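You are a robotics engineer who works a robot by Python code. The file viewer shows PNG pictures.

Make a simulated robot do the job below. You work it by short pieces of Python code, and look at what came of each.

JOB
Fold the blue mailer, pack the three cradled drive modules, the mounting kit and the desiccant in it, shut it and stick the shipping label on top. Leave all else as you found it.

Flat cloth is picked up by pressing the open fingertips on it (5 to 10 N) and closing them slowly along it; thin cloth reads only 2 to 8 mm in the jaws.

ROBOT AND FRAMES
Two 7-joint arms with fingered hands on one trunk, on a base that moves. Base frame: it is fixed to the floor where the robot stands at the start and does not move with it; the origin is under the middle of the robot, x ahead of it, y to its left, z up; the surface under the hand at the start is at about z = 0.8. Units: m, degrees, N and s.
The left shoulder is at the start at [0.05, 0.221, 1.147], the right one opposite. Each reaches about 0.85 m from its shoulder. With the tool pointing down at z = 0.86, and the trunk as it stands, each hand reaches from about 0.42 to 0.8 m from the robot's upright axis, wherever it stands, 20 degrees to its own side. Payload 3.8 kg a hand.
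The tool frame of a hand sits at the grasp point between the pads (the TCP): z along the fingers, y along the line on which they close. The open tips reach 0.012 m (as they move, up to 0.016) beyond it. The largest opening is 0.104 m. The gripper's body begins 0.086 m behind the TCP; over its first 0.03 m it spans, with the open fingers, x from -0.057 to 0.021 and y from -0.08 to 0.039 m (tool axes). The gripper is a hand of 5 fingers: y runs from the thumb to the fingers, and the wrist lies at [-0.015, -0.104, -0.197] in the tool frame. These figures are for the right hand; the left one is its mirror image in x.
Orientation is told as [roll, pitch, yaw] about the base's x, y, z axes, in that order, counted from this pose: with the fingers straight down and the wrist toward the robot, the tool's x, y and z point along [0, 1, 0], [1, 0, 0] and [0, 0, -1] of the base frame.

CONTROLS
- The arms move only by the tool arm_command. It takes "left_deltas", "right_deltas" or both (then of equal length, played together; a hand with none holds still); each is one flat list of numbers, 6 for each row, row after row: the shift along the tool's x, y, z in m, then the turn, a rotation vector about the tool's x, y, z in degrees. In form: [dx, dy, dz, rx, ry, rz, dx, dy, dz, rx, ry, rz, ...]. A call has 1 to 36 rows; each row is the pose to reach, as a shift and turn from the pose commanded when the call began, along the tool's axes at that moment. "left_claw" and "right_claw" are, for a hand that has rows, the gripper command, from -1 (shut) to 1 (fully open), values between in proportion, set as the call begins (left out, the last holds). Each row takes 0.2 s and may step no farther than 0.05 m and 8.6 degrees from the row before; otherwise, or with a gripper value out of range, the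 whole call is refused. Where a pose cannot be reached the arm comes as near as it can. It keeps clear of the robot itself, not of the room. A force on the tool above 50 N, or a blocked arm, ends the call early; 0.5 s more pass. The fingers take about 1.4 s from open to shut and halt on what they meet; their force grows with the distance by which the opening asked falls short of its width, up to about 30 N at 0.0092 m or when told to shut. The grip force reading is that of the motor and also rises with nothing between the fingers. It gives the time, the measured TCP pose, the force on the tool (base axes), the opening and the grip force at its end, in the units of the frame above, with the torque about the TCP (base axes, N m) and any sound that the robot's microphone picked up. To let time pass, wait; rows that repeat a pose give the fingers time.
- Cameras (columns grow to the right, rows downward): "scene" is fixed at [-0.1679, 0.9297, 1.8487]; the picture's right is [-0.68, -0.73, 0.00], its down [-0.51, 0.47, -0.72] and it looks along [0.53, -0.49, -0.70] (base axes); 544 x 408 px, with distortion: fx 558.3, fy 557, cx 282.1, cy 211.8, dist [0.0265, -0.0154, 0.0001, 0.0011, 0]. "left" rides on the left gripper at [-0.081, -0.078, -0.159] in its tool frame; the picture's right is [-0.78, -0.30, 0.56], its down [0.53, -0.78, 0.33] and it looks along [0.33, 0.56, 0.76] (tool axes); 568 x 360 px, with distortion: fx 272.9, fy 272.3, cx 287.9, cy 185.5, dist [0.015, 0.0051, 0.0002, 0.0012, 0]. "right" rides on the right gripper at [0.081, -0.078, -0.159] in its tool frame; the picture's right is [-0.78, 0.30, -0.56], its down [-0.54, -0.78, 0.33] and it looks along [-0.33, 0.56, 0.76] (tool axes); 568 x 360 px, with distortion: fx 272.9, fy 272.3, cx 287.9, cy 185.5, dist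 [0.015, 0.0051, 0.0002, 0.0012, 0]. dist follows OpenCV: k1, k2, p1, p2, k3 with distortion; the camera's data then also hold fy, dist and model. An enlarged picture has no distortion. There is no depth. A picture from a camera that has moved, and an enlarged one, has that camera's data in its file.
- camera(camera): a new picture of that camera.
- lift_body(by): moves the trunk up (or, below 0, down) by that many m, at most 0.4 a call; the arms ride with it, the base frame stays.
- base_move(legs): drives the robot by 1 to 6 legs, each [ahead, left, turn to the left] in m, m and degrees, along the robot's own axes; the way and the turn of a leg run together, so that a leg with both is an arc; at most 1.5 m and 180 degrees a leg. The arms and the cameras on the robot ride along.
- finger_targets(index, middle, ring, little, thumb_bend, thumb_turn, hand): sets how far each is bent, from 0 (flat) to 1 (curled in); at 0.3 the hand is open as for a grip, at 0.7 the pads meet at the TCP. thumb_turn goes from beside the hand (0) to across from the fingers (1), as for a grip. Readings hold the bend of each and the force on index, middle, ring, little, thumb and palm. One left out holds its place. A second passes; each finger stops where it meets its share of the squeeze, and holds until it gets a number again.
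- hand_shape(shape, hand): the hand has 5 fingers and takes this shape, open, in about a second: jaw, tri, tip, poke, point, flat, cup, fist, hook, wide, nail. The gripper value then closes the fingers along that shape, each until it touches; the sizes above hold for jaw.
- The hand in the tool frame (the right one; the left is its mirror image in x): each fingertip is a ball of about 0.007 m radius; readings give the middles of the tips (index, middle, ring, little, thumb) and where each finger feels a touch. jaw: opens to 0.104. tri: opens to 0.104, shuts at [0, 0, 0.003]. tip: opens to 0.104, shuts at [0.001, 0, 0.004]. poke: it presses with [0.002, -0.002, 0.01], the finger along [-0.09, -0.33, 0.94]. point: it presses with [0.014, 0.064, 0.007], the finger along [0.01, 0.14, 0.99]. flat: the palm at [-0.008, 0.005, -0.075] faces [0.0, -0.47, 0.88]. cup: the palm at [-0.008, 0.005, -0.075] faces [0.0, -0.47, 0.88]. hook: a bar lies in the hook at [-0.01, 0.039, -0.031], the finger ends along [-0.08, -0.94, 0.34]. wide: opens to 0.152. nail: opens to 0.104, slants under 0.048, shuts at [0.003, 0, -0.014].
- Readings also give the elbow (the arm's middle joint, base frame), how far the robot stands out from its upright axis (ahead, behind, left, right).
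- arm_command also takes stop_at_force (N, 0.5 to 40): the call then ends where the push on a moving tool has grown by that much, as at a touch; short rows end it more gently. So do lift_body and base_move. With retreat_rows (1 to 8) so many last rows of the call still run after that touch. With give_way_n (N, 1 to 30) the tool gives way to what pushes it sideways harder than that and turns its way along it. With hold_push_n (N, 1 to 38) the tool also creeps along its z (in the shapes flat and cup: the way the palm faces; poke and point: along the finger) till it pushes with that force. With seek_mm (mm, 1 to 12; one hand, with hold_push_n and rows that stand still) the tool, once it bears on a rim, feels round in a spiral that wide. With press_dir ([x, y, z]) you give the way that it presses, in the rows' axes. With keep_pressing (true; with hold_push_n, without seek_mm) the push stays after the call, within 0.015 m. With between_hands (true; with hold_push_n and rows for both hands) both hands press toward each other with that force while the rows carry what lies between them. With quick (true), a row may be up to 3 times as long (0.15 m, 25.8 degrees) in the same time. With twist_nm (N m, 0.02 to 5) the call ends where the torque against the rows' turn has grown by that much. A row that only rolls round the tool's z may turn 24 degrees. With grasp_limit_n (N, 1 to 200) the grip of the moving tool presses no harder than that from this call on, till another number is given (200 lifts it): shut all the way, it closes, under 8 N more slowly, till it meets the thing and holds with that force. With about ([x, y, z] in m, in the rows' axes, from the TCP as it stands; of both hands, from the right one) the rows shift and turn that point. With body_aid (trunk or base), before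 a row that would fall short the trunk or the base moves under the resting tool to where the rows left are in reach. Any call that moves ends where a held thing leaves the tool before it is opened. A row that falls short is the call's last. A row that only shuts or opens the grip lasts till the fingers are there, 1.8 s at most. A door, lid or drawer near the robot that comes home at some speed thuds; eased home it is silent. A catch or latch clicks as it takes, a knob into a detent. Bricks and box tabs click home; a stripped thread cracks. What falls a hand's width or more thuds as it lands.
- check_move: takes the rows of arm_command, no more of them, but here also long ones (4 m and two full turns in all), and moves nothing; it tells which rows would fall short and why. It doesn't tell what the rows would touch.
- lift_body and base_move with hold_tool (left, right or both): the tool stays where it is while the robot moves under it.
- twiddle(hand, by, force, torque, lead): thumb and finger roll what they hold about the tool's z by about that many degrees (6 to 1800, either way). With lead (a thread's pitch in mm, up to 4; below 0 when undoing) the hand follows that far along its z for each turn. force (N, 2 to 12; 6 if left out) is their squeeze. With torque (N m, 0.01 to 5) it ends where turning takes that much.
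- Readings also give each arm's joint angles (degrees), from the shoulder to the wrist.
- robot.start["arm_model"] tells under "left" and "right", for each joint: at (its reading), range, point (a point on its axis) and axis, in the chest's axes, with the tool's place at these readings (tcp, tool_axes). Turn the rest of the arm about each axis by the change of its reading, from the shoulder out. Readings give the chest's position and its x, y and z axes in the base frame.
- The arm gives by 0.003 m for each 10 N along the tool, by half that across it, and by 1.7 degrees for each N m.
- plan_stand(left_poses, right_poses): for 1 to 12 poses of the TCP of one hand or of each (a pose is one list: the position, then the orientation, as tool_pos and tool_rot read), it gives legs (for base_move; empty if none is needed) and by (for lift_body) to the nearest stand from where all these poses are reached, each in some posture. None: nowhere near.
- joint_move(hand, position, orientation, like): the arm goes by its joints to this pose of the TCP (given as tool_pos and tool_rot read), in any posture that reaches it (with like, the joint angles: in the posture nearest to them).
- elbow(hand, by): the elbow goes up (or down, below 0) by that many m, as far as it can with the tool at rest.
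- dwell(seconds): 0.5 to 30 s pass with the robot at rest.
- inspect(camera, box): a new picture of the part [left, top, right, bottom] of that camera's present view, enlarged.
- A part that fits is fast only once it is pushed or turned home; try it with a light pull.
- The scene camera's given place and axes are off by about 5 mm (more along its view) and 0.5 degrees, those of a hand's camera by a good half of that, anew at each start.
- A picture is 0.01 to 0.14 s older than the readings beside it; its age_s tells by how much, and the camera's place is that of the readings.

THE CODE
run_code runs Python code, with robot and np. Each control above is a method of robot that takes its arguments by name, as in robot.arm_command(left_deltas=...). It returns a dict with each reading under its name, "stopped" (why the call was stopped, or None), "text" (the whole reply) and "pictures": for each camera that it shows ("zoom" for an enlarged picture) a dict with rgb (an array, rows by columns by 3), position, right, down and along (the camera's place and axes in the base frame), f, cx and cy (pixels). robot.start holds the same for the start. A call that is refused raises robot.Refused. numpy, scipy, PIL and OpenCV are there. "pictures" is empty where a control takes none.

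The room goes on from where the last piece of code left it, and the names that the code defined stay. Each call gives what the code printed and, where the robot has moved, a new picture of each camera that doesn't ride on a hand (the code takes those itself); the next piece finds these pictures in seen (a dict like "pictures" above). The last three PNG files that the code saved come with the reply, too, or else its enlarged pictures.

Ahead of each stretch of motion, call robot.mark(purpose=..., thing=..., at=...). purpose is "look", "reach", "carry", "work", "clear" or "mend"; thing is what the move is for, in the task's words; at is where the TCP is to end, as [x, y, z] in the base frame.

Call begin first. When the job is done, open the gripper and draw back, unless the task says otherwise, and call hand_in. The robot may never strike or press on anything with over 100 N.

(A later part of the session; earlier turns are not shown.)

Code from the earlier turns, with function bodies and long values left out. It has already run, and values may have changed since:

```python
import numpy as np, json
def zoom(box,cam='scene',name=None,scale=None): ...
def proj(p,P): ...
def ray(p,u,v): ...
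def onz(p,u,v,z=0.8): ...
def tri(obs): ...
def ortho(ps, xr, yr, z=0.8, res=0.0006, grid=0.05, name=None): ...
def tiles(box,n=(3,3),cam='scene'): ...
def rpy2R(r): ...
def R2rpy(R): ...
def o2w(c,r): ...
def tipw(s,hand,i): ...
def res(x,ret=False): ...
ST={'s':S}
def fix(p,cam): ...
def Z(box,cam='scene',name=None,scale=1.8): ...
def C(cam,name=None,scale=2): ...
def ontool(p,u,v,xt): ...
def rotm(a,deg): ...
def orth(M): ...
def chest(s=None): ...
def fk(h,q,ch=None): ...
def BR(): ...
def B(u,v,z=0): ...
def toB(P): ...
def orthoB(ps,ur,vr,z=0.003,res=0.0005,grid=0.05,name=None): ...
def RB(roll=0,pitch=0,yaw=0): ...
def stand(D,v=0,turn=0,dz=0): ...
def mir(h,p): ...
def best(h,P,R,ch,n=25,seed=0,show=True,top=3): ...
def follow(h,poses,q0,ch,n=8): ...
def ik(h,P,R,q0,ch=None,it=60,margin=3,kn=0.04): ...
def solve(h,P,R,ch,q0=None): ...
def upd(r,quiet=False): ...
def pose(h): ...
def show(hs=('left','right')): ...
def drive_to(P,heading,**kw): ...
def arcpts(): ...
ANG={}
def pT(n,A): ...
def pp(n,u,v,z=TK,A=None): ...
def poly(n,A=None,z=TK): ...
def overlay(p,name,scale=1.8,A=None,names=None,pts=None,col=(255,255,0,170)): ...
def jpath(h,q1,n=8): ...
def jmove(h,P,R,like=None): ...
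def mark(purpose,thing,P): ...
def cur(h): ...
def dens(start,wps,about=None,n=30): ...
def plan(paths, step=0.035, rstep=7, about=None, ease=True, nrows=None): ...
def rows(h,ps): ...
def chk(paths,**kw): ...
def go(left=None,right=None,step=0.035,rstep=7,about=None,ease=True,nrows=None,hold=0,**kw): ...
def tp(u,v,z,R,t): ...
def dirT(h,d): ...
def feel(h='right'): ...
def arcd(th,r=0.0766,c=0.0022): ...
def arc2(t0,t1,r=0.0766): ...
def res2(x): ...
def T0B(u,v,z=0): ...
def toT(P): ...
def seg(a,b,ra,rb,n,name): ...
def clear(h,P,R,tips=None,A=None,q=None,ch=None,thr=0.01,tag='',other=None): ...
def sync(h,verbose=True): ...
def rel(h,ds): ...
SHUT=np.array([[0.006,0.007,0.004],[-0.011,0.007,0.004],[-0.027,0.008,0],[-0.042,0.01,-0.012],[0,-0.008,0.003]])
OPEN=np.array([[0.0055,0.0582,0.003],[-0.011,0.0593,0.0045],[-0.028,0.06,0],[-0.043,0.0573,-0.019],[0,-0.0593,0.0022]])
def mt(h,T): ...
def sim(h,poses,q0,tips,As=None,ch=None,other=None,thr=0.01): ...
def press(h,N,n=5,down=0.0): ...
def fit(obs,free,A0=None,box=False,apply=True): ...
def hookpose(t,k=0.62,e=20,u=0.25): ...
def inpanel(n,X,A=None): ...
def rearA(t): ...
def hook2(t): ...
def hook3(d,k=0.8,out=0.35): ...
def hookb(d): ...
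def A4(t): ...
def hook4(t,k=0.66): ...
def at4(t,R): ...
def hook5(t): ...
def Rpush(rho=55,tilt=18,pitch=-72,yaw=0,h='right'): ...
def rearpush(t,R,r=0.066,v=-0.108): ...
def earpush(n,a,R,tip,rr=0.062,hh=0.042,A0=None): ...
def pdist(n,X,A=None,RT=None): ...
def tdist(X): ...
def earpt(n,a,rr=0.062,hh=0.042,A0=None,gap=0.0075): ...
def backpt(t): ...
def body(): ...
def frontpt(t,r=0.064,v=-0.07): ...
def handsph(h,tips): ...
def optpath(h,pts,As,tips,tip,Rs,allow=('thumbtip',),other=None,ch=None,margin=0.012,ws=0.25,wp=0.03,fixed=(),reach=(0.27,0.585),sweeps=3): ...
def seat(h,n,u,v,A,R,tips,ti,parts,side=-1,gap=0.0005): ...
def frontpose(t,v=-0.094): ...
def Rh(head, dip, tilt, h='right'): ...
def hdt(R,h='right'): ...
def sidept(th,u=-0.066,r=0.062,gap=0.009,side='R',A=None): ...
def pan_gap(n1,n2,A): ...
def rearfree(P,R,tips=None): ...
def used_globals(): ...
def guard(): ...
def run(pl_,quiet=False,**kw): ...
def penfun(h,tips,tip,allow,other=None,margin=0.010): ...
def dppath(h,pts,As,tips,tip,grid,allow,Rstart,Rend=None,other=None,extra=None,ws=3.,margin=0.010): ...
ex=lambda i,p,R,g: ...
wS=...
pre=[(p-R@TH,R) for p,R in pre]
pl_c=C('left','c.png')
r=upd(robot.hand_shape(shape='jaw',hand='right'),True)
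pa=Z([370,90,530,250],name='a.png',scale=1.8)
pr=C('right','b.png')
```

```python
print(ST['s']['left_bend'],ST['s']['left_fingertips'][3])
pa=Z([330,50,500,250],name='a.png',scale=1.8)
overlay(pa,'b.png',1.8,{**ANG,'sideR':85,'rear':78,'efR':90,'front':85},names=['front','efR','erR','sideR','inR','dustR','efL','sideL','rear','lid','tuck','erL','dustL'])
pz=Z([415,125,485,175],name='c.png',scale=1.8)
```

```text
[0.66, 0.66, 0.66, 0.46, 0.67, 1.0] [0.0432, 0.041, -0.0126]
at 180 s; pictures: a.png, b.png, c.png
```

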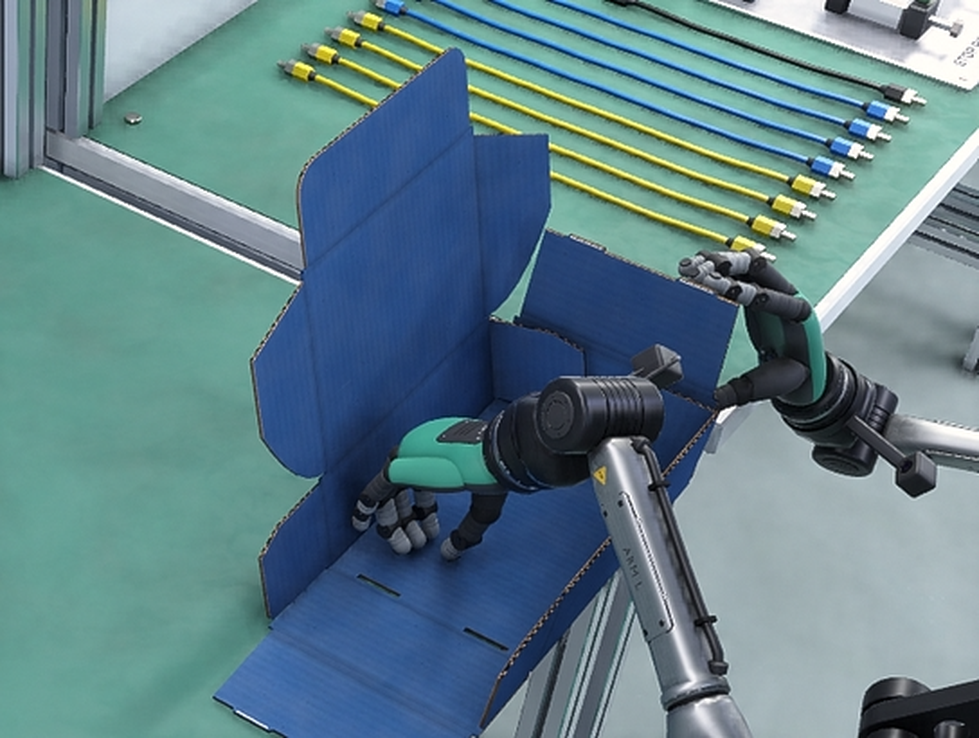

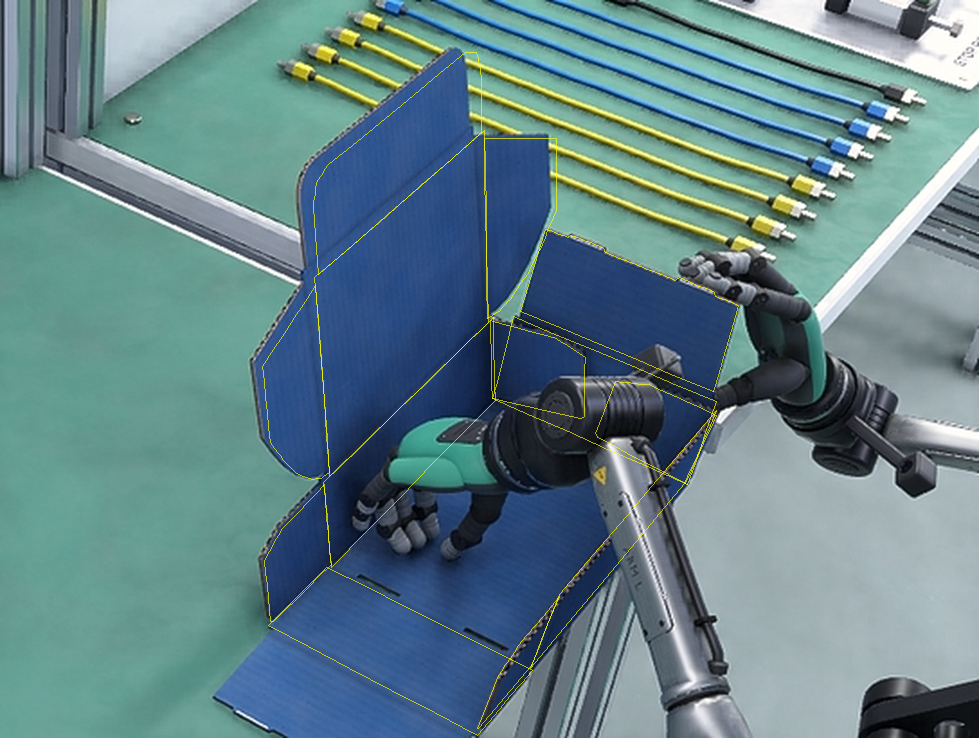

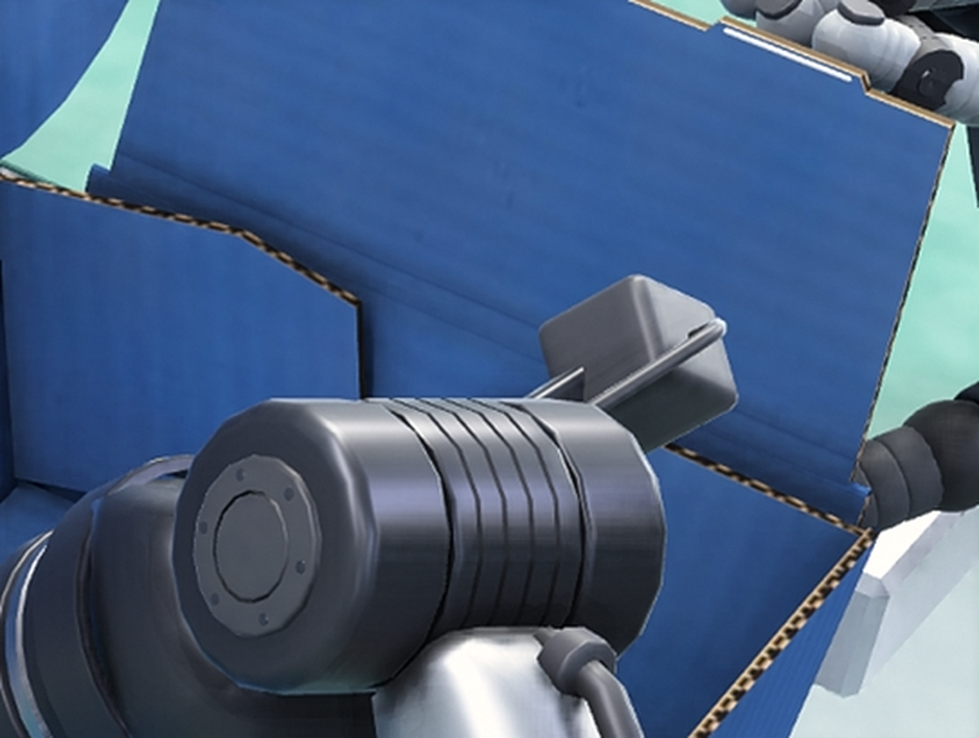

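```python
ANG.update(sideR=85,rear=76.5,efR=90,erR=90,front=84.5)
print(OPEN,SHUT)
def jawtips(op):
    f=1-op/0.104; T=np.array(OPEN)*(1-f)+np.array(SHUT)*f; T[:,2]+=np.array([0.004,0.004,0.004,0.004,0.004])*4*f*(1-f); return T
def Rroll(psi,beta,h='right'):
    s=1 if h=='right' else -1; a,b=np.radians([psi,beta])
    y=np.array([0,s*np.sin(a),np.cos(a)]); z=np.cos(b)*np.array([0,s*np.cos(a),-np.sin(a)])+np.sin(b)*np.array([1,0,0.]); return BR()@np.c_[np.cross(y,z),y,z]
def rollA(phi,sd_,f1=0.5,side=89,A=None):
    a1=min(90,phi*f1); a2=phi-a1
    if a2>90: a1+=a2-90; a2=90
    return {**(A or ANG),'side'+sd_:side,'sp'+sd_:a1,'in'+sd_:a2}
def rollpose(phi,op,ut,zt,beta,h='right',f1=0.5,pre_=0.002,fing=0.002):
    sd_='R' if h=='right' else 'L'; s=-1 if h=='right' else 1; A=rollA(phi,sd_,f1); T=mt(h,jawtips(op)); T=np.array(T)
    pth=pp('side'+sd_,ut,s*(0.1273+zt),-0.007+pre_,A); Rm,t=pT('in'+sd_,A); n_=-(BR()@Rm[:,2]); o=pp('in'+sd_,0,s*0.2123,0,A); e=BR()@Rm[:,1]*s
    for psi in np.arange(-25,150,0.25):
        R=Rroll(psi,beta,h); P=pth-R@T[4]; X=P+T[:4]@R.T; d=(X-o)@n_-0.007; rr=(X-o)@e
        if (d<-fing)[rr>0].any(): break
    return (P,R),A,psi,np.round(rr[d.argmin()],3),np.round(d*1000,0)
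qR=np.array(ST['s']['right_joint angles']); wR=[];AR=[]
for phi,op,ut,zt,beta in [(0,0.08,-0.052,0.042,34),(20,0.08,-0.05,0.042,33),(40,0.08,-0.048,0.042,30),(60,0.08,-0.046,0.040,26),(80,0.066,-0.045,0.040,22),(100,0.054,-0.045,0.04,18),(120,0.042,-0.045,0.038,15),(140,0.03,-0.045,0.036,12),(160,0.02,-0.045,0.034,10),(178,0.012,-0.045,0.034,10)]:
    w,A,psi,rr,d=rollpose(phi,op,ut,zt,beta); print(phi,psi,rr,d,np.round(toB(w[0]),3))
    qR=sim('right',[w],qR,jawtips(op),[A],other=('left',*pose('left'),None)); wR.append(w); AR.append(A)
```

```text
[[ 0.0055  0.0582  0.003 ]
 [-0.011   0.0593  0.0045]
 [-0.028   0.06    0.    ]
 [-0.043   0.0573 -0.019 ]
 [ 0.     -0.0593  0.0022]] [[ 0.006  0.007  0.004]
 [-0.011  0.007  0.004]
 [-0.027  0.008  0.   ]
 [-0.042  0.01  -0.012]
 [ 0.    -0.008  0.003]]
0 -3.25 0.051 [-2.  6. 19. 42.] [-0.055 -0.142  0.091]
    0 q[ -25    5   23  104  154  -78 -119] e0.000/0 w[-0.15 -0.31 -0.02] right efR:thumbtip 2; sideR:thumbtip -2; inR:indextip -2
20 8.25 0.05 [-2.  6. 19. 41.] [-0.053 -0.132  0.091]
    0 q[ -26    7   25  110  145  -74 -117] e0.000/0 w[-0.15 -0.32  0.01] right efR:thumbtip 2; sideR:thumbtip -2; inR:indextip -2
40 20.25 0.052 [-2.  5. 17. 38.] [-0.051 -0.122  0.09 ]
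    0 q[ -28   12   26  116  136  -69 -112] e0.000/0 w[-0.14 -0.33  0.05] right efR:thumbtip 2; sideR:thumbtip -2; inR:indextip -2
60 32.25 0.055 [-2.  4. 14. 33.] [-0.048 -0.113  0.084]
    0 q[ -29   19   26  121  127  -65 -106] e0.000/0 w[-0.12 -0.32  0.09] right efR:thumbtip 2; sideR:thumbtip -2; inR:indextip -2
80 41.0 0.046 [-2.  2. 11. 27.] [-0.047 -0.112  0.076]
    0 q[-29  25  26 123 121 -63 -99] e0.000/0 w[-0.11 -0.32  0.12] right efR:thumbtip 2; sideR:thumbtip -2; inR:indextip -2
100 49.5 0.042 [-2.  1.  8. 20.] [-0.047 -0.112  0.069]
    0 q[-29  32  26 125 115 -61 -92] e0.000/0 w[-0.09 -0.32  0.15] right efR:thumbtip 2; sideR:thumbtip -2; inR:indextip -2
120 53.5 0.036 [-2. -0.  4. 12.] [-0.047 -0.115  0.062]
    0 q[-28  36  25 124 113 -62 -88] e0.000/0 w[-0.08 -0.31  0.16] right efR:thumbtip 2; sideR:thumbtip -2; inR:indextip -2
140 11.5 -0.023 [-10. -12. -16. -26.] [-0.046 -0.136  0.061]
    0 q[ -15   20   21   94  143  -87 -106] e0.000/0 w[-0.07 -0.35 -0.  ] right efR:indextip -3; sideR:middletip -5; spR:indextip -7; inR:indextip -7; TABLE:wrist -53
160 -25.0 0.003 [-37. -40. -47. -62.] [-0.046 -0.147  0.049]
    0 q[   1    8   18   64  160 -111 -104] e0.000/0 w[-0.07 -0.28 -0.13] right efR:thumbtip 2; sideR:thumbtip -2; TABLE:wrist -60
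178 -25.0 0.025 [-32. -34. -41. -56.] [-0.046 -0.144  0.046]
    0 q[   2    6   21   63  158 -112 -103] e0.000/0 w[-0.07 -0.28 -0.13] right efR:thumbtip 2; sideR:thumbtip -2; inR:thumbtip 7; TABLE:wrist -60
at 180 s; pictures: none, as the robot has not moved
```

```python
def cl(op): return float(np.clip(op/0.052-1,-1,1))
sync('right',False); sync('left',False)
w0=rollpose(-8,0.08,-0.053,0.042,34)[0]
pl_=plan({'right':[w0]+wR[:4]},0.012,5.5); n_=len(pl_['right']); pl_['left']=[cur('left')]*n_
mark('work','right inner wall of the mailer',wR[3][0])
r=run(pl_,quiet=True,right_claw=cl(0.08),left_claw=-0.8,grasp_limit_n=14); print(n_,r['stopped']); feel('right'); feel('left'); print(r['left_bend'],r['right_fingertips'])
pa=Z([370,90,530,250],name='a.png',scale=1.8)
overlay(pa,'a.png',1.8,AR[3],names=['front','efR','erR','sideR','inR','dustR','efL','sideL','rear'])
pr=C('right','b.png'); overlay(pr,'b.png',2,AR[3],names=['front','sideR','inR'])
pz=Z([415,125,485,175],name='c.png',scale=1.8)
```

```text
10 stopped in row 10 (right hand): the held thing left the tool; the commanded pose is now the measured one
right tcpB [-0.0487 -0.113   0.085 ] rpyB [-25.8 -58.4  89.7] F [ 0.9 -0.7  0.9] open 0.0797 ff [1.9, 0.0, 0.1, 0.0, 0.0, 0.0] q [ -32.   25.   24.  120.  135.  -60. -111.]
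    idx [-0.0521 -0.0825  0.1228] mid [-0.0378 -0.0898  0.1254] thumb [-0.048  -0.136   0.0434]
    touch [[0.0095, 0.0497, 0.0104], None, None, None, None] tips [0.0059, 0.0482, 0.004] [0.0002, -0.0475, 0.0024] T [ 0.1  -0.05  0.02]
left tcpB [0.0311 0.0641 0.0137] rpyB [ -0.1  -1.7 -10. ] F [-0.4  1.3  3.2] open 0.0109 ff [0.1, 0.0, 0.0, 0.1, 3.5, 0.1] q [ 34.   6. -48. 103.   8. -80.  26.]
    idx [0.0413 0.0561 0.0113] mid [0.0435 0.0734 0.0112] thumb [0.0219 0.0659 0.0112]
    touch [None, None, None, None, [-0.0042, -0.0124, 0.0101]] tips [-0.0061, 0.0114, 0.0028] [0.0001, -0.0094, 0.0022] T [-0.02  0.06 -0.01]
[0.68, 0.67, 0.66, 0.66, 0.66, 1.0] [[0.0059, 0.0482, 0.004], [-0.0103, 0.0466, 0.0035], [-0.0277, 0.0478, -0.0003], [-0.0429, 0.0459, -0.0145], [0.0002, -0.0475, 0.0024]]
at 183 s; pictures: scene, a.png, b.png, c.png
```

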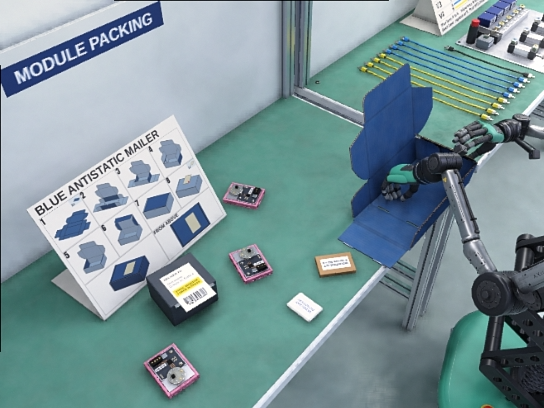

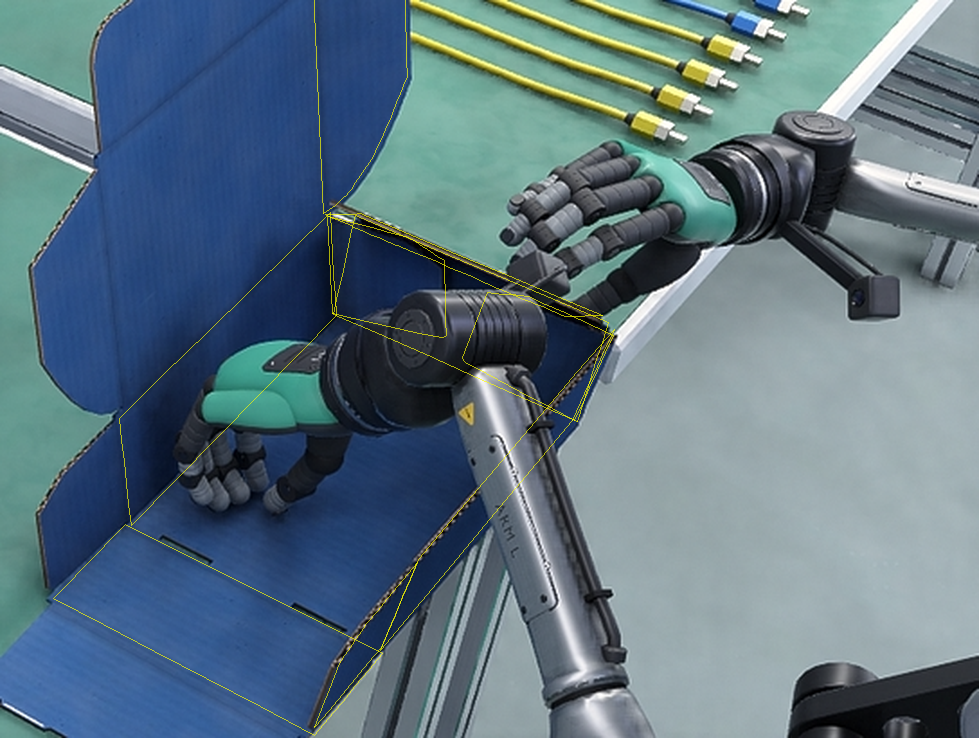

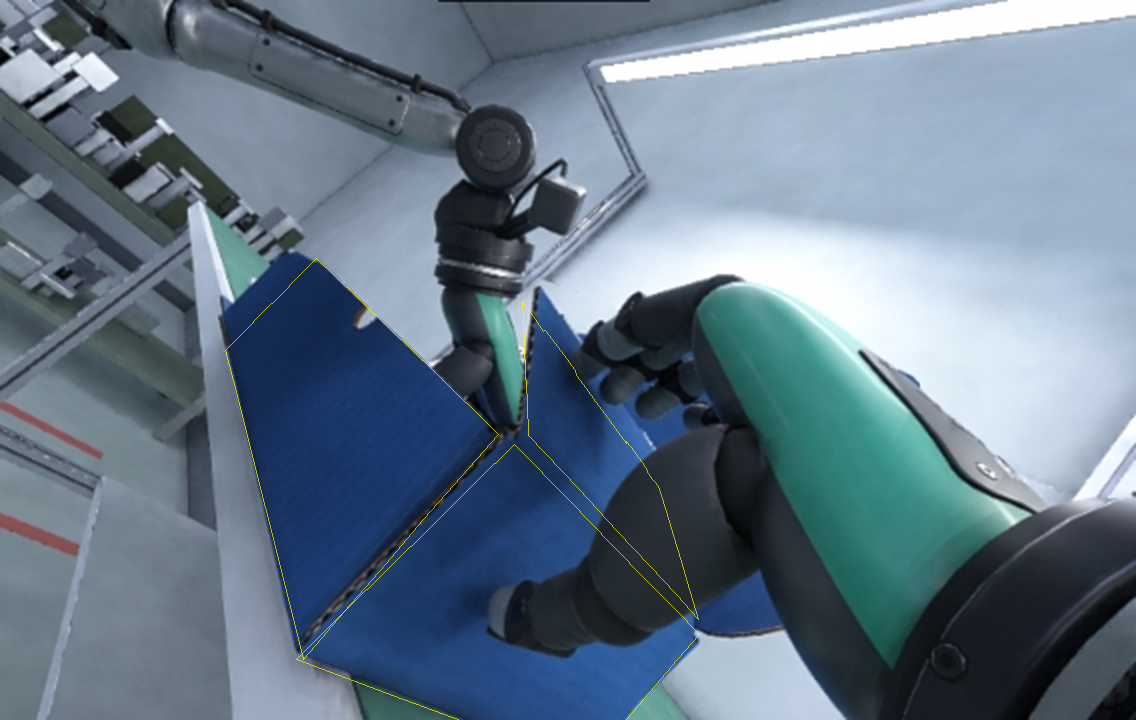

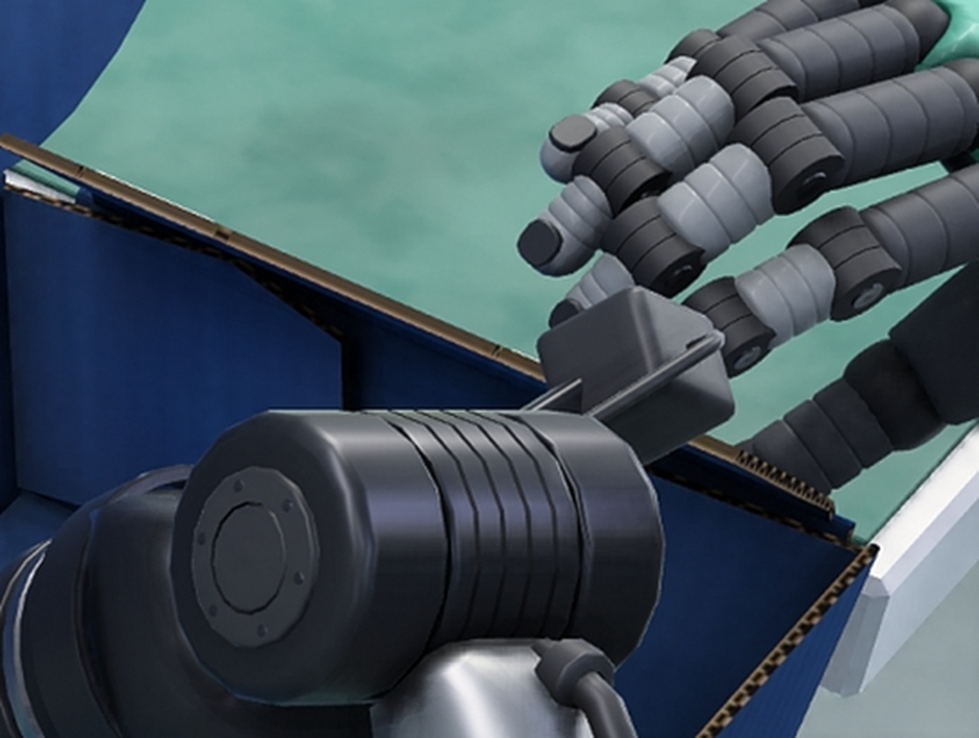

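```python
mark('work','mailer floor (hold it down)',pose('left')[0])
r=press('left',18,n=4); feel('left'); feel('right')
pa=Z([330,90,530,290],name='a.png',scale=1.8)
pr=C('right','b.png')
```

```text
left tcpB [0.0313 0.0621 0.0143] rpyB [ -0.3  -2.1 -10.1] F [ 2.   1.6 17.6] open 0.0116 ff [0.4, 0.0, 0.1, 0.0, 17.5, 0.0] q [ 34.   6. -48. 102.   8. -80.  26.]
    idx [0.0423 0.0535 0.0111] mid [0.0456 0.071  0.0098] thumb [0.021  0.0631 0.0118]
    touch [[-0.0101, 0.0139, 0.0122], None, None, None, [-0.0028, -0.0129, 0.0113]] tips [-0.0065, 0.0122, 0.0037] [-0.0008, -0.0104, 0.0021] T [ 0.03  0.2  -0.04]
right tcpB [-0.0498 -0.1138  0.0866] rpyB [-25.8 -58.6  89.5] F [ 1.3 -0.9  0.9] open 0.0786 ff [2.2, 0.1, 0.1, 0.0, 0.0, 0.0] q [ -32.   25.   24.  120.  134.  -60. -111.]
    idx [-0.053  -0.0834  0.1245] mid [-0.0387 -0.0908  0.1271] thumb [-0.0491 -0.1366  0.0449]
    touch [[0.0092, 0.049, 0.0098], None, None, None, None] tips [0.0059, 0.0482, 0.004] [0.0002, -0.0475, 0.0024] T [ 0.1   0.04 -0.03]
at 184 s; pictures: scene, a.png, b.png
```

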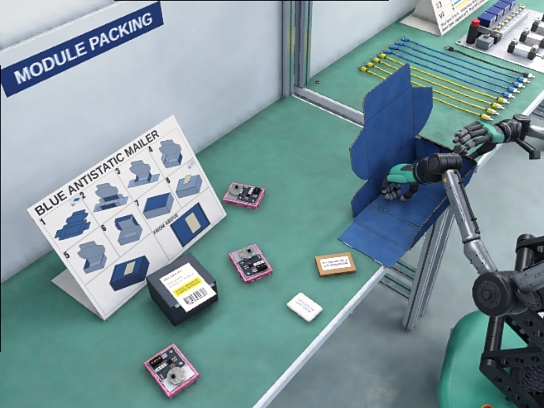

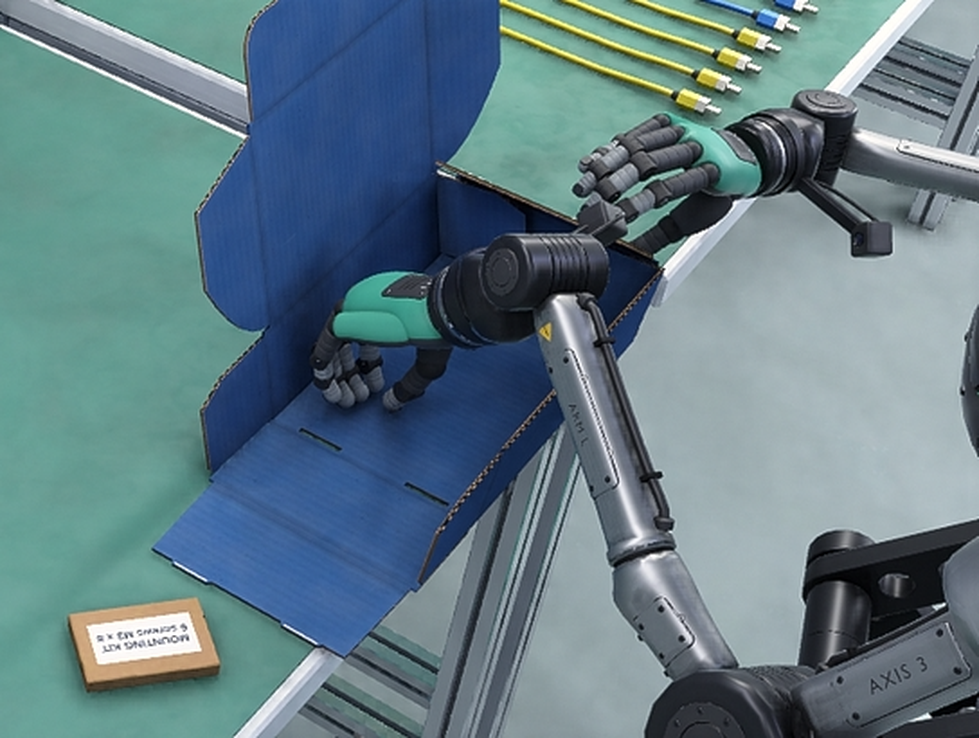

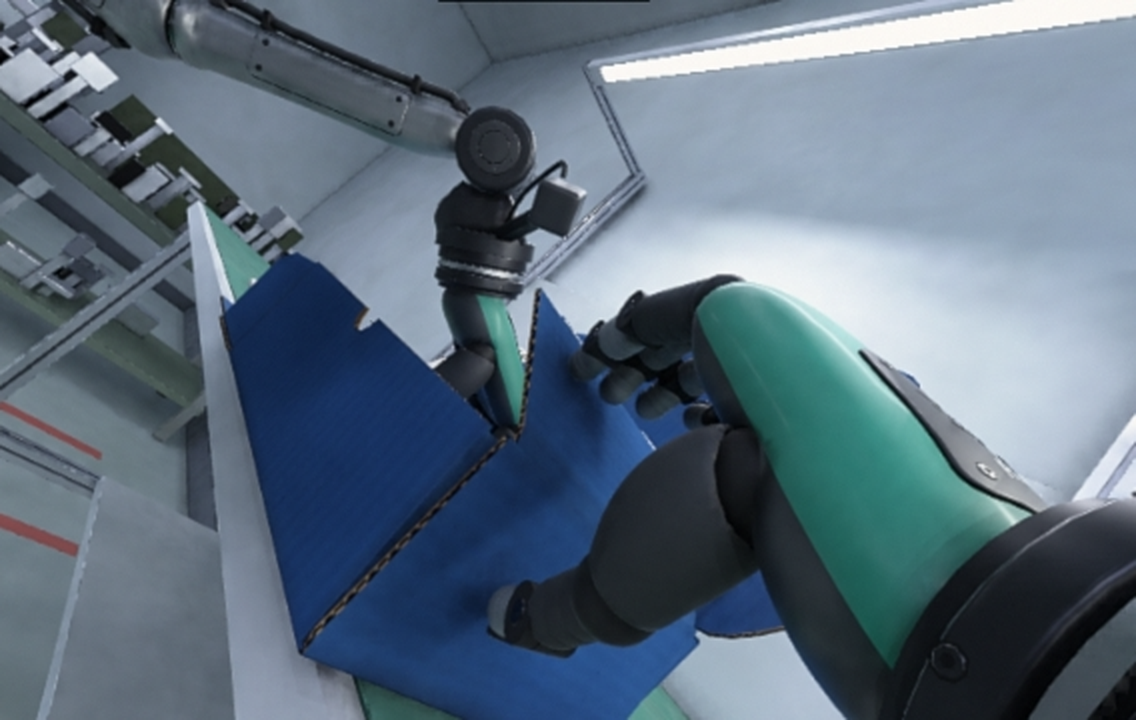

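```python
ANG.update(sideR=89,spR=28,inR=28)
A=fit([(pa,1.8,[('inL',77.2,286.7,152,549),('inL',-77.2,286.7,344,657),('inR',77.2,-286.7,436,162),('efL',-143,203,439,529),('front',-160.5,-124.7,663,269,0),('erL',143,203,200,411)]),
 (pr,2,[('inR',-77.2,-286.7,541,290,0),('sideR',-84.5,-205.2,507,440,0),('sideR',-84.5,-127.3,304,652,0)])],['spR','inR','front','rear','sideR'],box=True)
overlay(pa,'a.png',1.8); overlay(pr,'b.png',2); feel('right')
def rollpose(phi,op,ut,zt,beta,h='right',f1=0.5,pre_=0.002,fing=0.002):
    sd_='R' if h=='right' else 'L'; s=-1 if h=='right' else 1; A=rollA(phi,sd_,f1); T=np.array(mt(h,jawtips(op)))
    pth=pp('side'+sd_,ut,s*(0.1273+zt),-0.007+pre_,A); Rm,t=pT('in'+sd_,A); n_=-(BR()@Rm[:,2]); o=pp('in'+sd_,0,s*0.2123,0,A); e=BR()@Rm[:,1]*s
    for psi in np.arange(-25+0.5*phi,150,0.25):
        R=Rroll(psi,beta,h); P=pth-R@T[4]; X=P+T[:4]@R.T; d=(X-o)@n_-0.007; rr=(X-o)@e
        if (d<-fing)[rr>0.01].any(): break
    return (P,R),A,psi,np.round(rr[d.argmin()],3),np.round(d*1000,0)
def rollop(phi,r_in,zt,h='right',f1=0.5):
    sd_='R' if h=='right' else 'L'; s=-1 if h=='right' else 1; A=rollA(phi,sd_,f1)
    a=pp('side'+sd_,0,s*(0.1273+zt),-0.005,A); b=pp('in'+sd_,0,s*(0.2123+r_in),-0.005,A); d=toB(b)-toB(a)
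    return round(float(np.linalg.norm(d)-0.0145),4), round(float(np.degrees(np.arctan2(abs(d[1]),d[2]))),1)
for phi in (60,75,90,105,120,135,150,165,180): print(phi,rollop(phi,0.056,0.038),rollop(phi,0.056,0.030),rollop(phi,0.045,0.038))
```

```text
{'spR': np.float64(-17.4), 'inR': np.float64(69.3), 'front': np.float64(84.7), 'rear': np.float64(73.9), 'sideR': np.float64(91.7)} box (array([0.0008, 0.0031]), np.float64(7.68)) res mm [ 0.5 -0.5  0.7 -0.4 -0.7  0.8 -1.8  1.7  0.9 -0.6 -0.1  0.3  1.3  0.2  0.7 -0.7 -1.   0.7]
right tcpB [-0.0494 -0.1174  0.0866] rpyB [-25.8 -58.6  90. ] F [ 1.3 -0.9  0.9] open 0.0786 ff [2.2, 0.1, 0.1, 0.0, 0.0, 0.0] q [ -32.   25.   24.  120.  134.  -60. -111.]
    idx [-0.053  -0.087   0.1245] mid [-0.0386 -0.0942  0.1271] thumb [-0.0485 -0.1402  0.0449]
    touch [[0.0092, 0.049, 0.0098], None, None, None, None] tips [0.0059, 0.0482, 0.004] [0.0002, -0.0475, 0.0024] T [ 0.1   0.04 -0.03]
60 (0.0825, 33.8) (0.0892, 31.2) (0.0727, 30.7)
75 (0.0771, 42.6) (0.0831, 39.4) (0.0679, 38.7)
90 (0.0704, 51.7) (0.0754, 47.7) (0.0619, 46.7)
105 (0.0623, 61.1) (0.0664, 56.1) (0.0547, 54.9)
120 (0.0532, 70.9) (0.0561, 64.7) (0.0464, 63.2)
135 (0.0432, 81.4) (0.0448, 73.8) (0.0373, 71.7)
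150 (0.0326, 93.3) (0.0327, 83.6) (0.0274, 80.8)
165 (0.0217, 107.7) (0.02, 95.0) (0.0169, 90.8)
180 (0.0112, 127.8) (0.0071, 111.0) (0.0062, 103.3)
at 184 s; pictures: a.png, b.png
```

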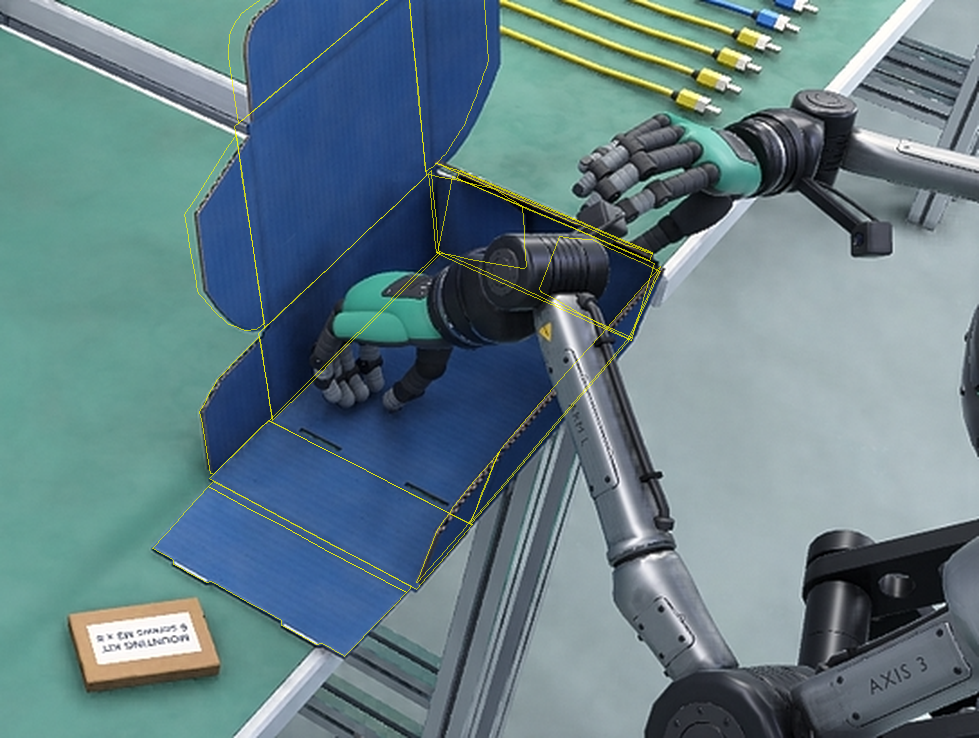

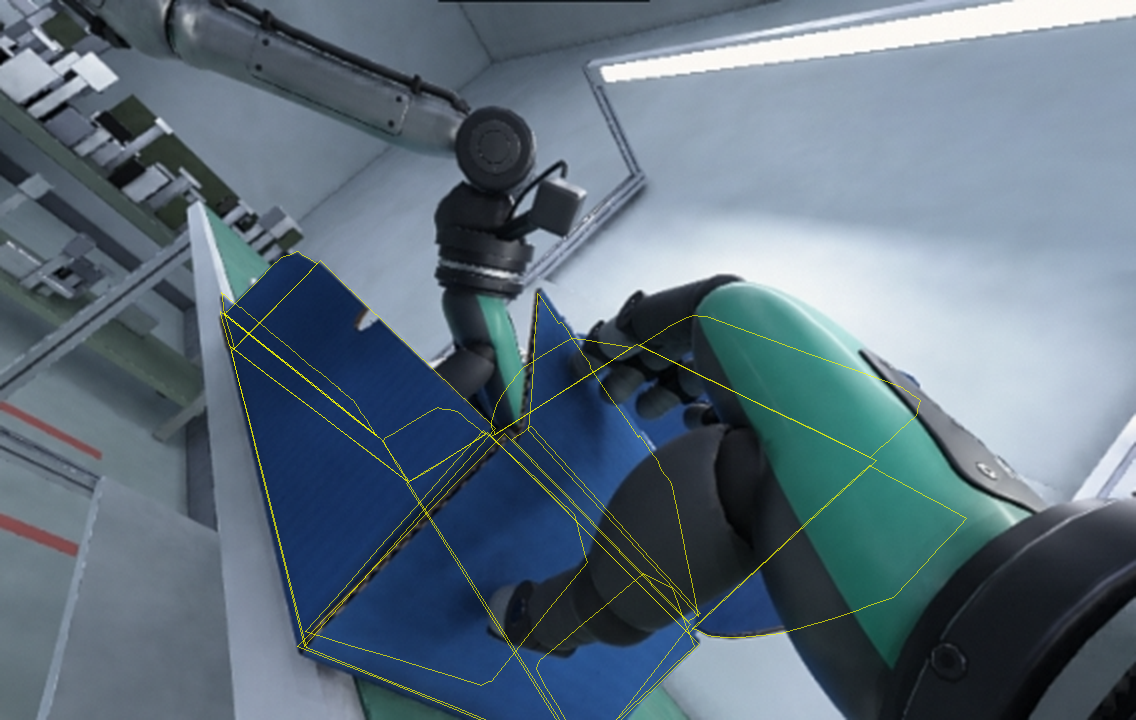

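```python
ANG.update(sideR=89,spR=26,inR=27,rear=76)
stages=[(0.066,[(72,0.040,24),(88,0.038,21),(103,0.036,18)]),
        (0.046,[(118,0.036,15),(134,0.034,13)]),
        (0.027,[(147,0.034,11),(158,0.033,10)]),
        (0.010,[(170,0.033,10),(178,0.033,10)])]
qR=np.array(ST['s']['right_joint angles']); SW=[]
for op,l in stages:
    ws_=[]
    for phi,zt,beta in l:
        w,A,psi,rr,d=rollpose(phi,op,-0.046,zt,beta,pre_=0.002+0.002*(phi>110)); print(phi,op,psi,rr,d,np.round(toB(w[0]),3))
        qR=sim('right',[w],qR,jawtips(op),[A],other=('left',*pose('left'),None)); ws_.append(w)
    SW.append((op,ws_))
chk(dict(right=[w for _,l in SW for w in l]),step=0.012,rstep=6)
```

```text
72 0.066 35.0 0.043 [-2.  3. 12. 29.] [-0.049 -0.116  0.078]
    0 q[ -32   26   24  120  131  -60 -108] e0.000/0 w[-0.12 -0.33  0.1 ] right efR:thumbtip 2; sideR:thumbtip -2; inR:indextip -2
88 0.066 45.5 0.049 [-2.  2. 10. 25.] [-0.048 -0.11   0.072]
    0 q[-33  33  25 125 122 -55 -99] e0.000/0 w[-0.1  -0.32  0.13] right efR:thumbtip 2; sideR:thumbtip -2; inR:indextip -2
103 0.066 57.5 0.058 [-2.  1.  9. 22.] [-0.048 -0.103  0.064]
    0 q[-33  43  24 130 111 -50 -86] e0.000/0 w[-0.09 -0.29  0.17] right efR:thumbtip 2; sideR:thumbtip -2; inR:indextip -2
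118 0.046 56.0 0.043 [-2.  0.  5. 14.] [-0.048 -0.111  0.06 ]
    0 q[-31  42  24 126 113 -55 -87] e0.000/0 w[-0.08 -0.31  0.16] right efR:thumbtip -0; sideR:thumbtip -4; inR:indextip -2
134 0.046 78.75 0.062 [-2.  0.  5. 16.] [-0.047 -0.104  0.048]
    0 q[-29  63  19 134  90 -48 -57] e0.000/0 w[-0.08 -0.24  0.22] right efR:thumbtip -0; sideR:thumbtip -4; spR:thumbbase 1; inR:indextip -2
147 0.027 64.0 0.04 [-2. -1.  1.  4.] [-0.047 -0.116  0.05 ]
    0 q[-30  49  23 126 108 -55 -78] e0.000/0 w[-0.07 -0.3   0.18] right efR:thumbtip -0; sideR:thumbtip -4; inR:indextip -2
158 0.027 98.75 0.062 [-2. -0.  4. 13.] [-0.047 -0.11   0.037]
    0 q[  3  75 -12 135  74 -60 -33] e0.000/0 w[-0.07 -0.18  0.25] right efR:thumbbase -3; sideR:thumb -7; spR:thumbbase -8; inR:thumbbase -3
170 0.01 60.0 0.012 [-4. -4. -6. -9.] [-0.047 -0.123  0.045]
    0 q[-30  48  23 123 114 -57 -84] e0.000/0 w[-0.07 -0.31  0.16] right efR:littletip -3; sideR:thumbtip -4; spR:littledist -6; inR:littledist -8
178 0.01 64.0 0.013 [ 2.  1. -1. -5.] [-0.047 -0.123  0.044]
    0 q[-30  50  23 125 110 -56 -80] e0.000/0 w[-0.07 -0.3   0.18] right efR:littletip -1; sideR:thumbtip -4; spR:littledist -3; inR:littletip -5
CHECK 26 every row is in reach
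right fingertips at the last pose, as now bent (base frame): [[0.358, -0.222, 0.859], [0.375, -0.222, 0.861], [0.391, -0.222, 0.868], [0.404, -0.229, 0.882], [0.376, -0.308, 0.819]]
at 184 s; pictures: scene
```

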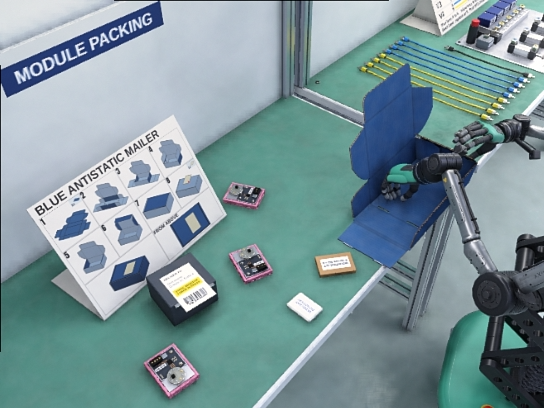

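```python
def rollat(psi,beta,op,zt,pre_,ut=-0.046,h='right'):
    sd_='R' if h=='right' else 'L'; s=-1 if h=='right' else 1; T=np.array(mt(h,jawtips(op))); R=Rroll(psi,beta,h)
    return (pp('side'+sd_,ut,s*(0.1273+zt),-0.007+pre_,rollA(90,sd_))-R@T[4],R)
sync('right',False)
wB=[rollat(44,21,0.066,0.039,-0.001),rollat(58,18,0.066,0.036,-0.002)]
wC=[rollat(64,16,0.046,0.036,0.001),rollat(73,13,0.046,0.034,0.0)]
mark('work','right inner wall of the mailer',wC[-1][0])
r=go(right=wB,step=0.012,rstep=7,quiet=True,right_claw=cl(0.066),grasp_limit_n=12); print(r['stopped']); feel('right')
if max(r['right_finger forces'])<7 and not r['stopped']:
    sync('right',False)
    r=go(right=wC,step=0.012,rstep=7,ease=False,quiet=True,right_claw=cl(0.046)); print(r['stopped']); feel('right')
feel('left')
pa=Z([370,90,530,250],name='a.png',scale=1.8)
overlay(pa,'a.png',1.8,rollA(130,'R'),names=['front','efR','erR','sideR','inR','dustR','efL','sideL','rear'])
pr=C('right','b.png'); overlay(pr,'b.png',2,rollA(130,'R'),names=['front','sideR','inR'])
pz=Z([405,125,485,185],name='c.png',scale=1.8)
```

```text
None
right tcpB [-0.0485 -0.1084  0.0655] rpyB [-18.3 -32.2  90. ] F [-1.  -2.1  5. ] open 0.0646 ff [4.9, 0.1, 0.0, 0.1, 0.0, 0.1] q [-37.  47.  25. 130. 115. -47. -89.]
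    idx [-0.0529 -0.0718  0.0819] mid [-0.0363 -0.0744  0.0866] thumb [-0.0474 -0.1421  0.0417]
    touch [[0.0074, 0.0358, 0.0067], None, None, None, None] tips [0.0059, 0.0397, 0.004] [-0.0004, -0.0412, 0.0024] T [0.22 0.03 0.03]
  off target right [-0.0003  0.0018  0.0108]
None
right tcpB [-0.0478 -0.1071  0.0613] rpyB [-13.5 -18.6  90.4] F [-0.3 -3.8 26.3] open 0.0575 ff [12.7, 10.6, 0.1, 0.1, 1.4, 0.1] q [-37.  63.  26. 132. 104. -44. -69.]
    idx [-0.0533 -0.066   0.0714] mid [-0.035  -0.0681  0.0745] thumb [-0.0473 -0.1344  0.0492]
    touch [[0.0057, 0.0415, 0.0078], [-0.0076, 0.0411, 0.0118], None, None, [0.0011, -0.0241, 0.0046]] tips [0.0059, 0.0422, 0.0022] [0.0004, -0.0297, 0.0028] T [ 1.03 -0.05 -0.01]
left tcpB [0.0315 0.0593 0.0147] rpyB [-0.3 -2.3 -9.4] F [ 6.5 -0.1 18.3] open 0.0127 ff [0.0, 0.0, 0.0, 0.1, 17.6, 0.0] q [ 34.   6. -48. 102.   8. -79.  26.]
    idx [0.0426 0.0508 0.0115] mid [0.0464 0.0682 0.0108] thumb [0.0186 0.0608 0.0113]
    touch [None, None, None, None, [-0.0034, -0.0161, 0.0124]] tips [-0.0065, 0.0122, 0.0037] [-0.0006, -0.0131, 0.0029] T [-0.07  0.16 -0.01]
at 187 s; pictures: scene, a.png, b.png, c.png
```

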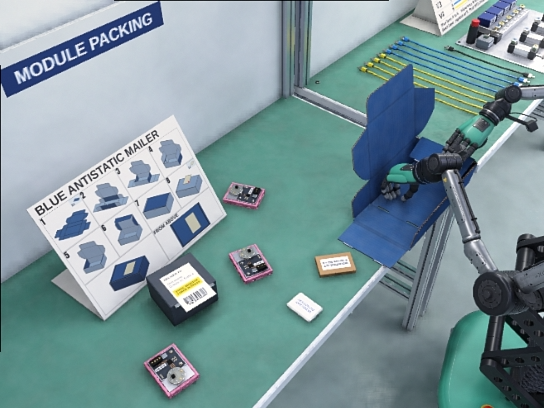

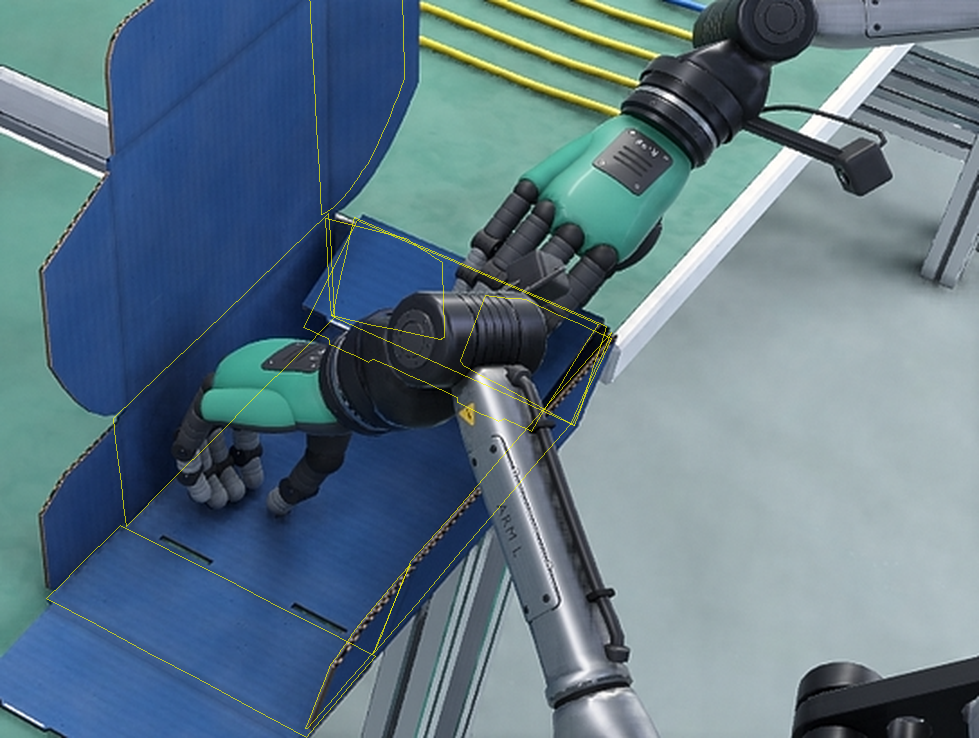

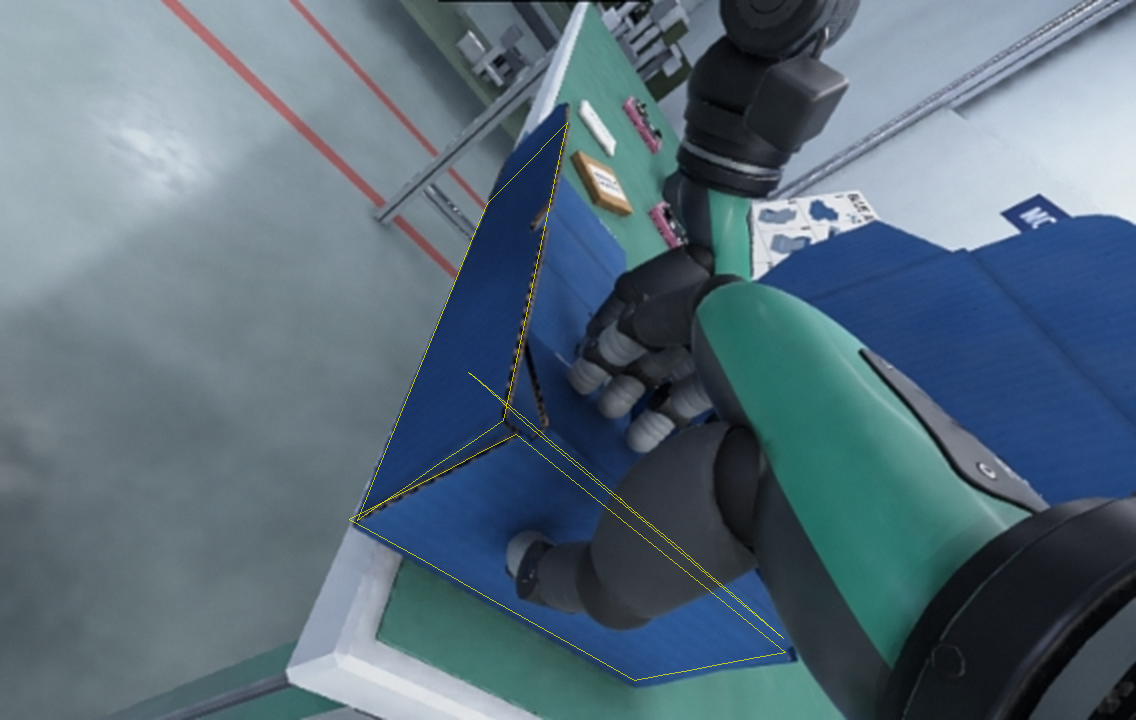

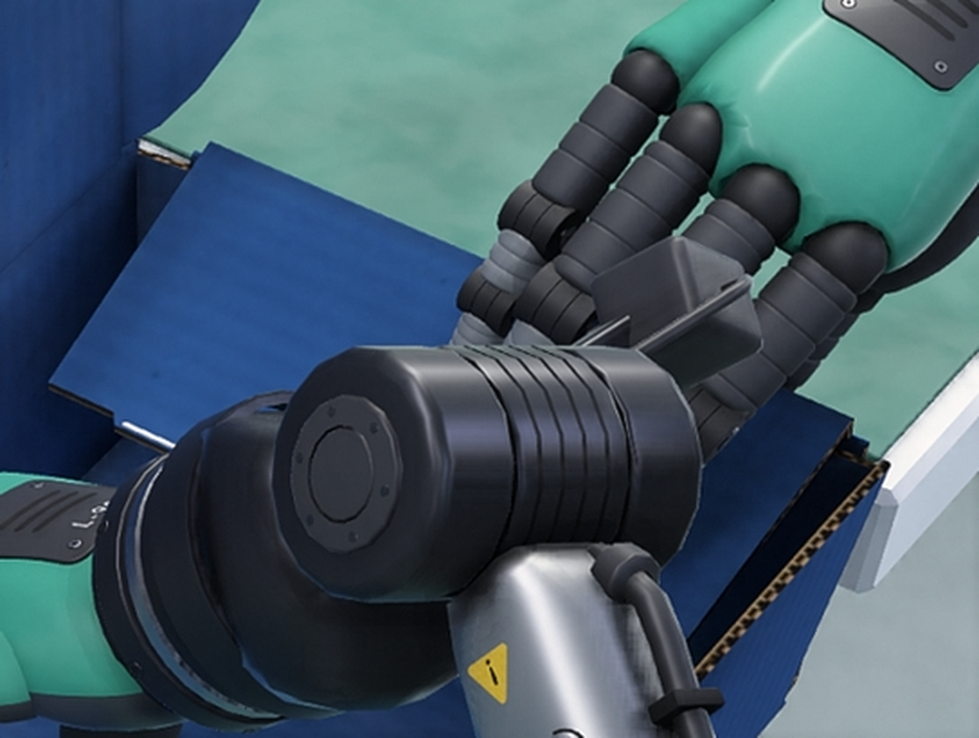

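```python
pr=Z([235,165,315,235],'right',name='a.png',scale=1.8)
pz=Z([412,128,446,162],name='b.png',scale=1.8)
pz2=Z([452,148,486,182],name='c.png',scale=1.8)
print(r['text'][:1500])
```

```text
clock: 186.8
left_tool_pos: [0.4218, -0.0764, 0.815]
left_tool_rot: [-0.3, -2.3, -1.7]
left_contact_force: [6.5, 0.8, 18.3]
left_still pressing with: 18
left_ft_torque: [-0.09, 0.15, -0.01]
left_opening: 0.0127
left_grip_force: 0.2
left_shape: jaw
left_bend: [0.66, 0.66, 0.66, 0.66, 0.65, 1.0]
left_finger forces: [0.0, 0.0, 0.0, 0.1, 17.6, 0.0]
left_fingertips: [[-0.0065, 0.0122, 0.0037], [0.0112, 0.013, 0.0044], [0.0268, 0.0133, 0.0], [0.0416, 0.0152, -0.0117], [-0.0006, -0.0131, 0.0029]]
left_touch: [-, -, -, -, [-0.0034, -0.0161, 0.0124]]
left_joint angles: [34.4, 5.8, -47.5, 101.9, 8.0, -79.1, 26.1]
left_elbow: [0.0382, 0.0889, 0.892]
right_tool_pos: [0.3654, -0.2519, 0.8616]
right_tool_rot: [-13.5, -18.6, 98.1]
right_contact_force: [0.2, -3.8, 26.3]
right_ft_torque: [1.03, 0.09, -0.01]
right_opening: 0.0575
right_grip_force: 4.7
right_shape: jaw
right_bend: [0.43, 0.45, 0.51, 0.51, 0.51, 1.0]
right_finger forces: [12.7, 10.6, 0.1, 0.1, 1.4, 0.1]
right_fingertips: [[0.0059, 0.0422, 0.0022], [-0.0127, 0.0411, 0.003], [-0.0272, 0.0319, -0.0001], [-0.0429, 0.0346, -0.0123], [0.0004, -0.0297, 0.0028]]
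right_touch: [[0.0057, 0.0415, 0.0078], [-0.0076, 0.0411, 0.0118], -, -, [0.0011, -0.0241, 0.0046]]
right_joint angles: [-37.4, 62.7, 26.0, 132.5, 103.7, -43.8, -69.1]
right_elbow: [0.1331, -0.6543, 1.045]
right joints allow a turn about the tool's z of: [40.0, -170.0]
trunk travel left (down, up): [-0.226, 0.23]
robot x, y, heading: [-0.0515, -0.2032, 24.4]
stands out: [0.539,
at 187 s; pictures: a.png, b.png, c.png
```

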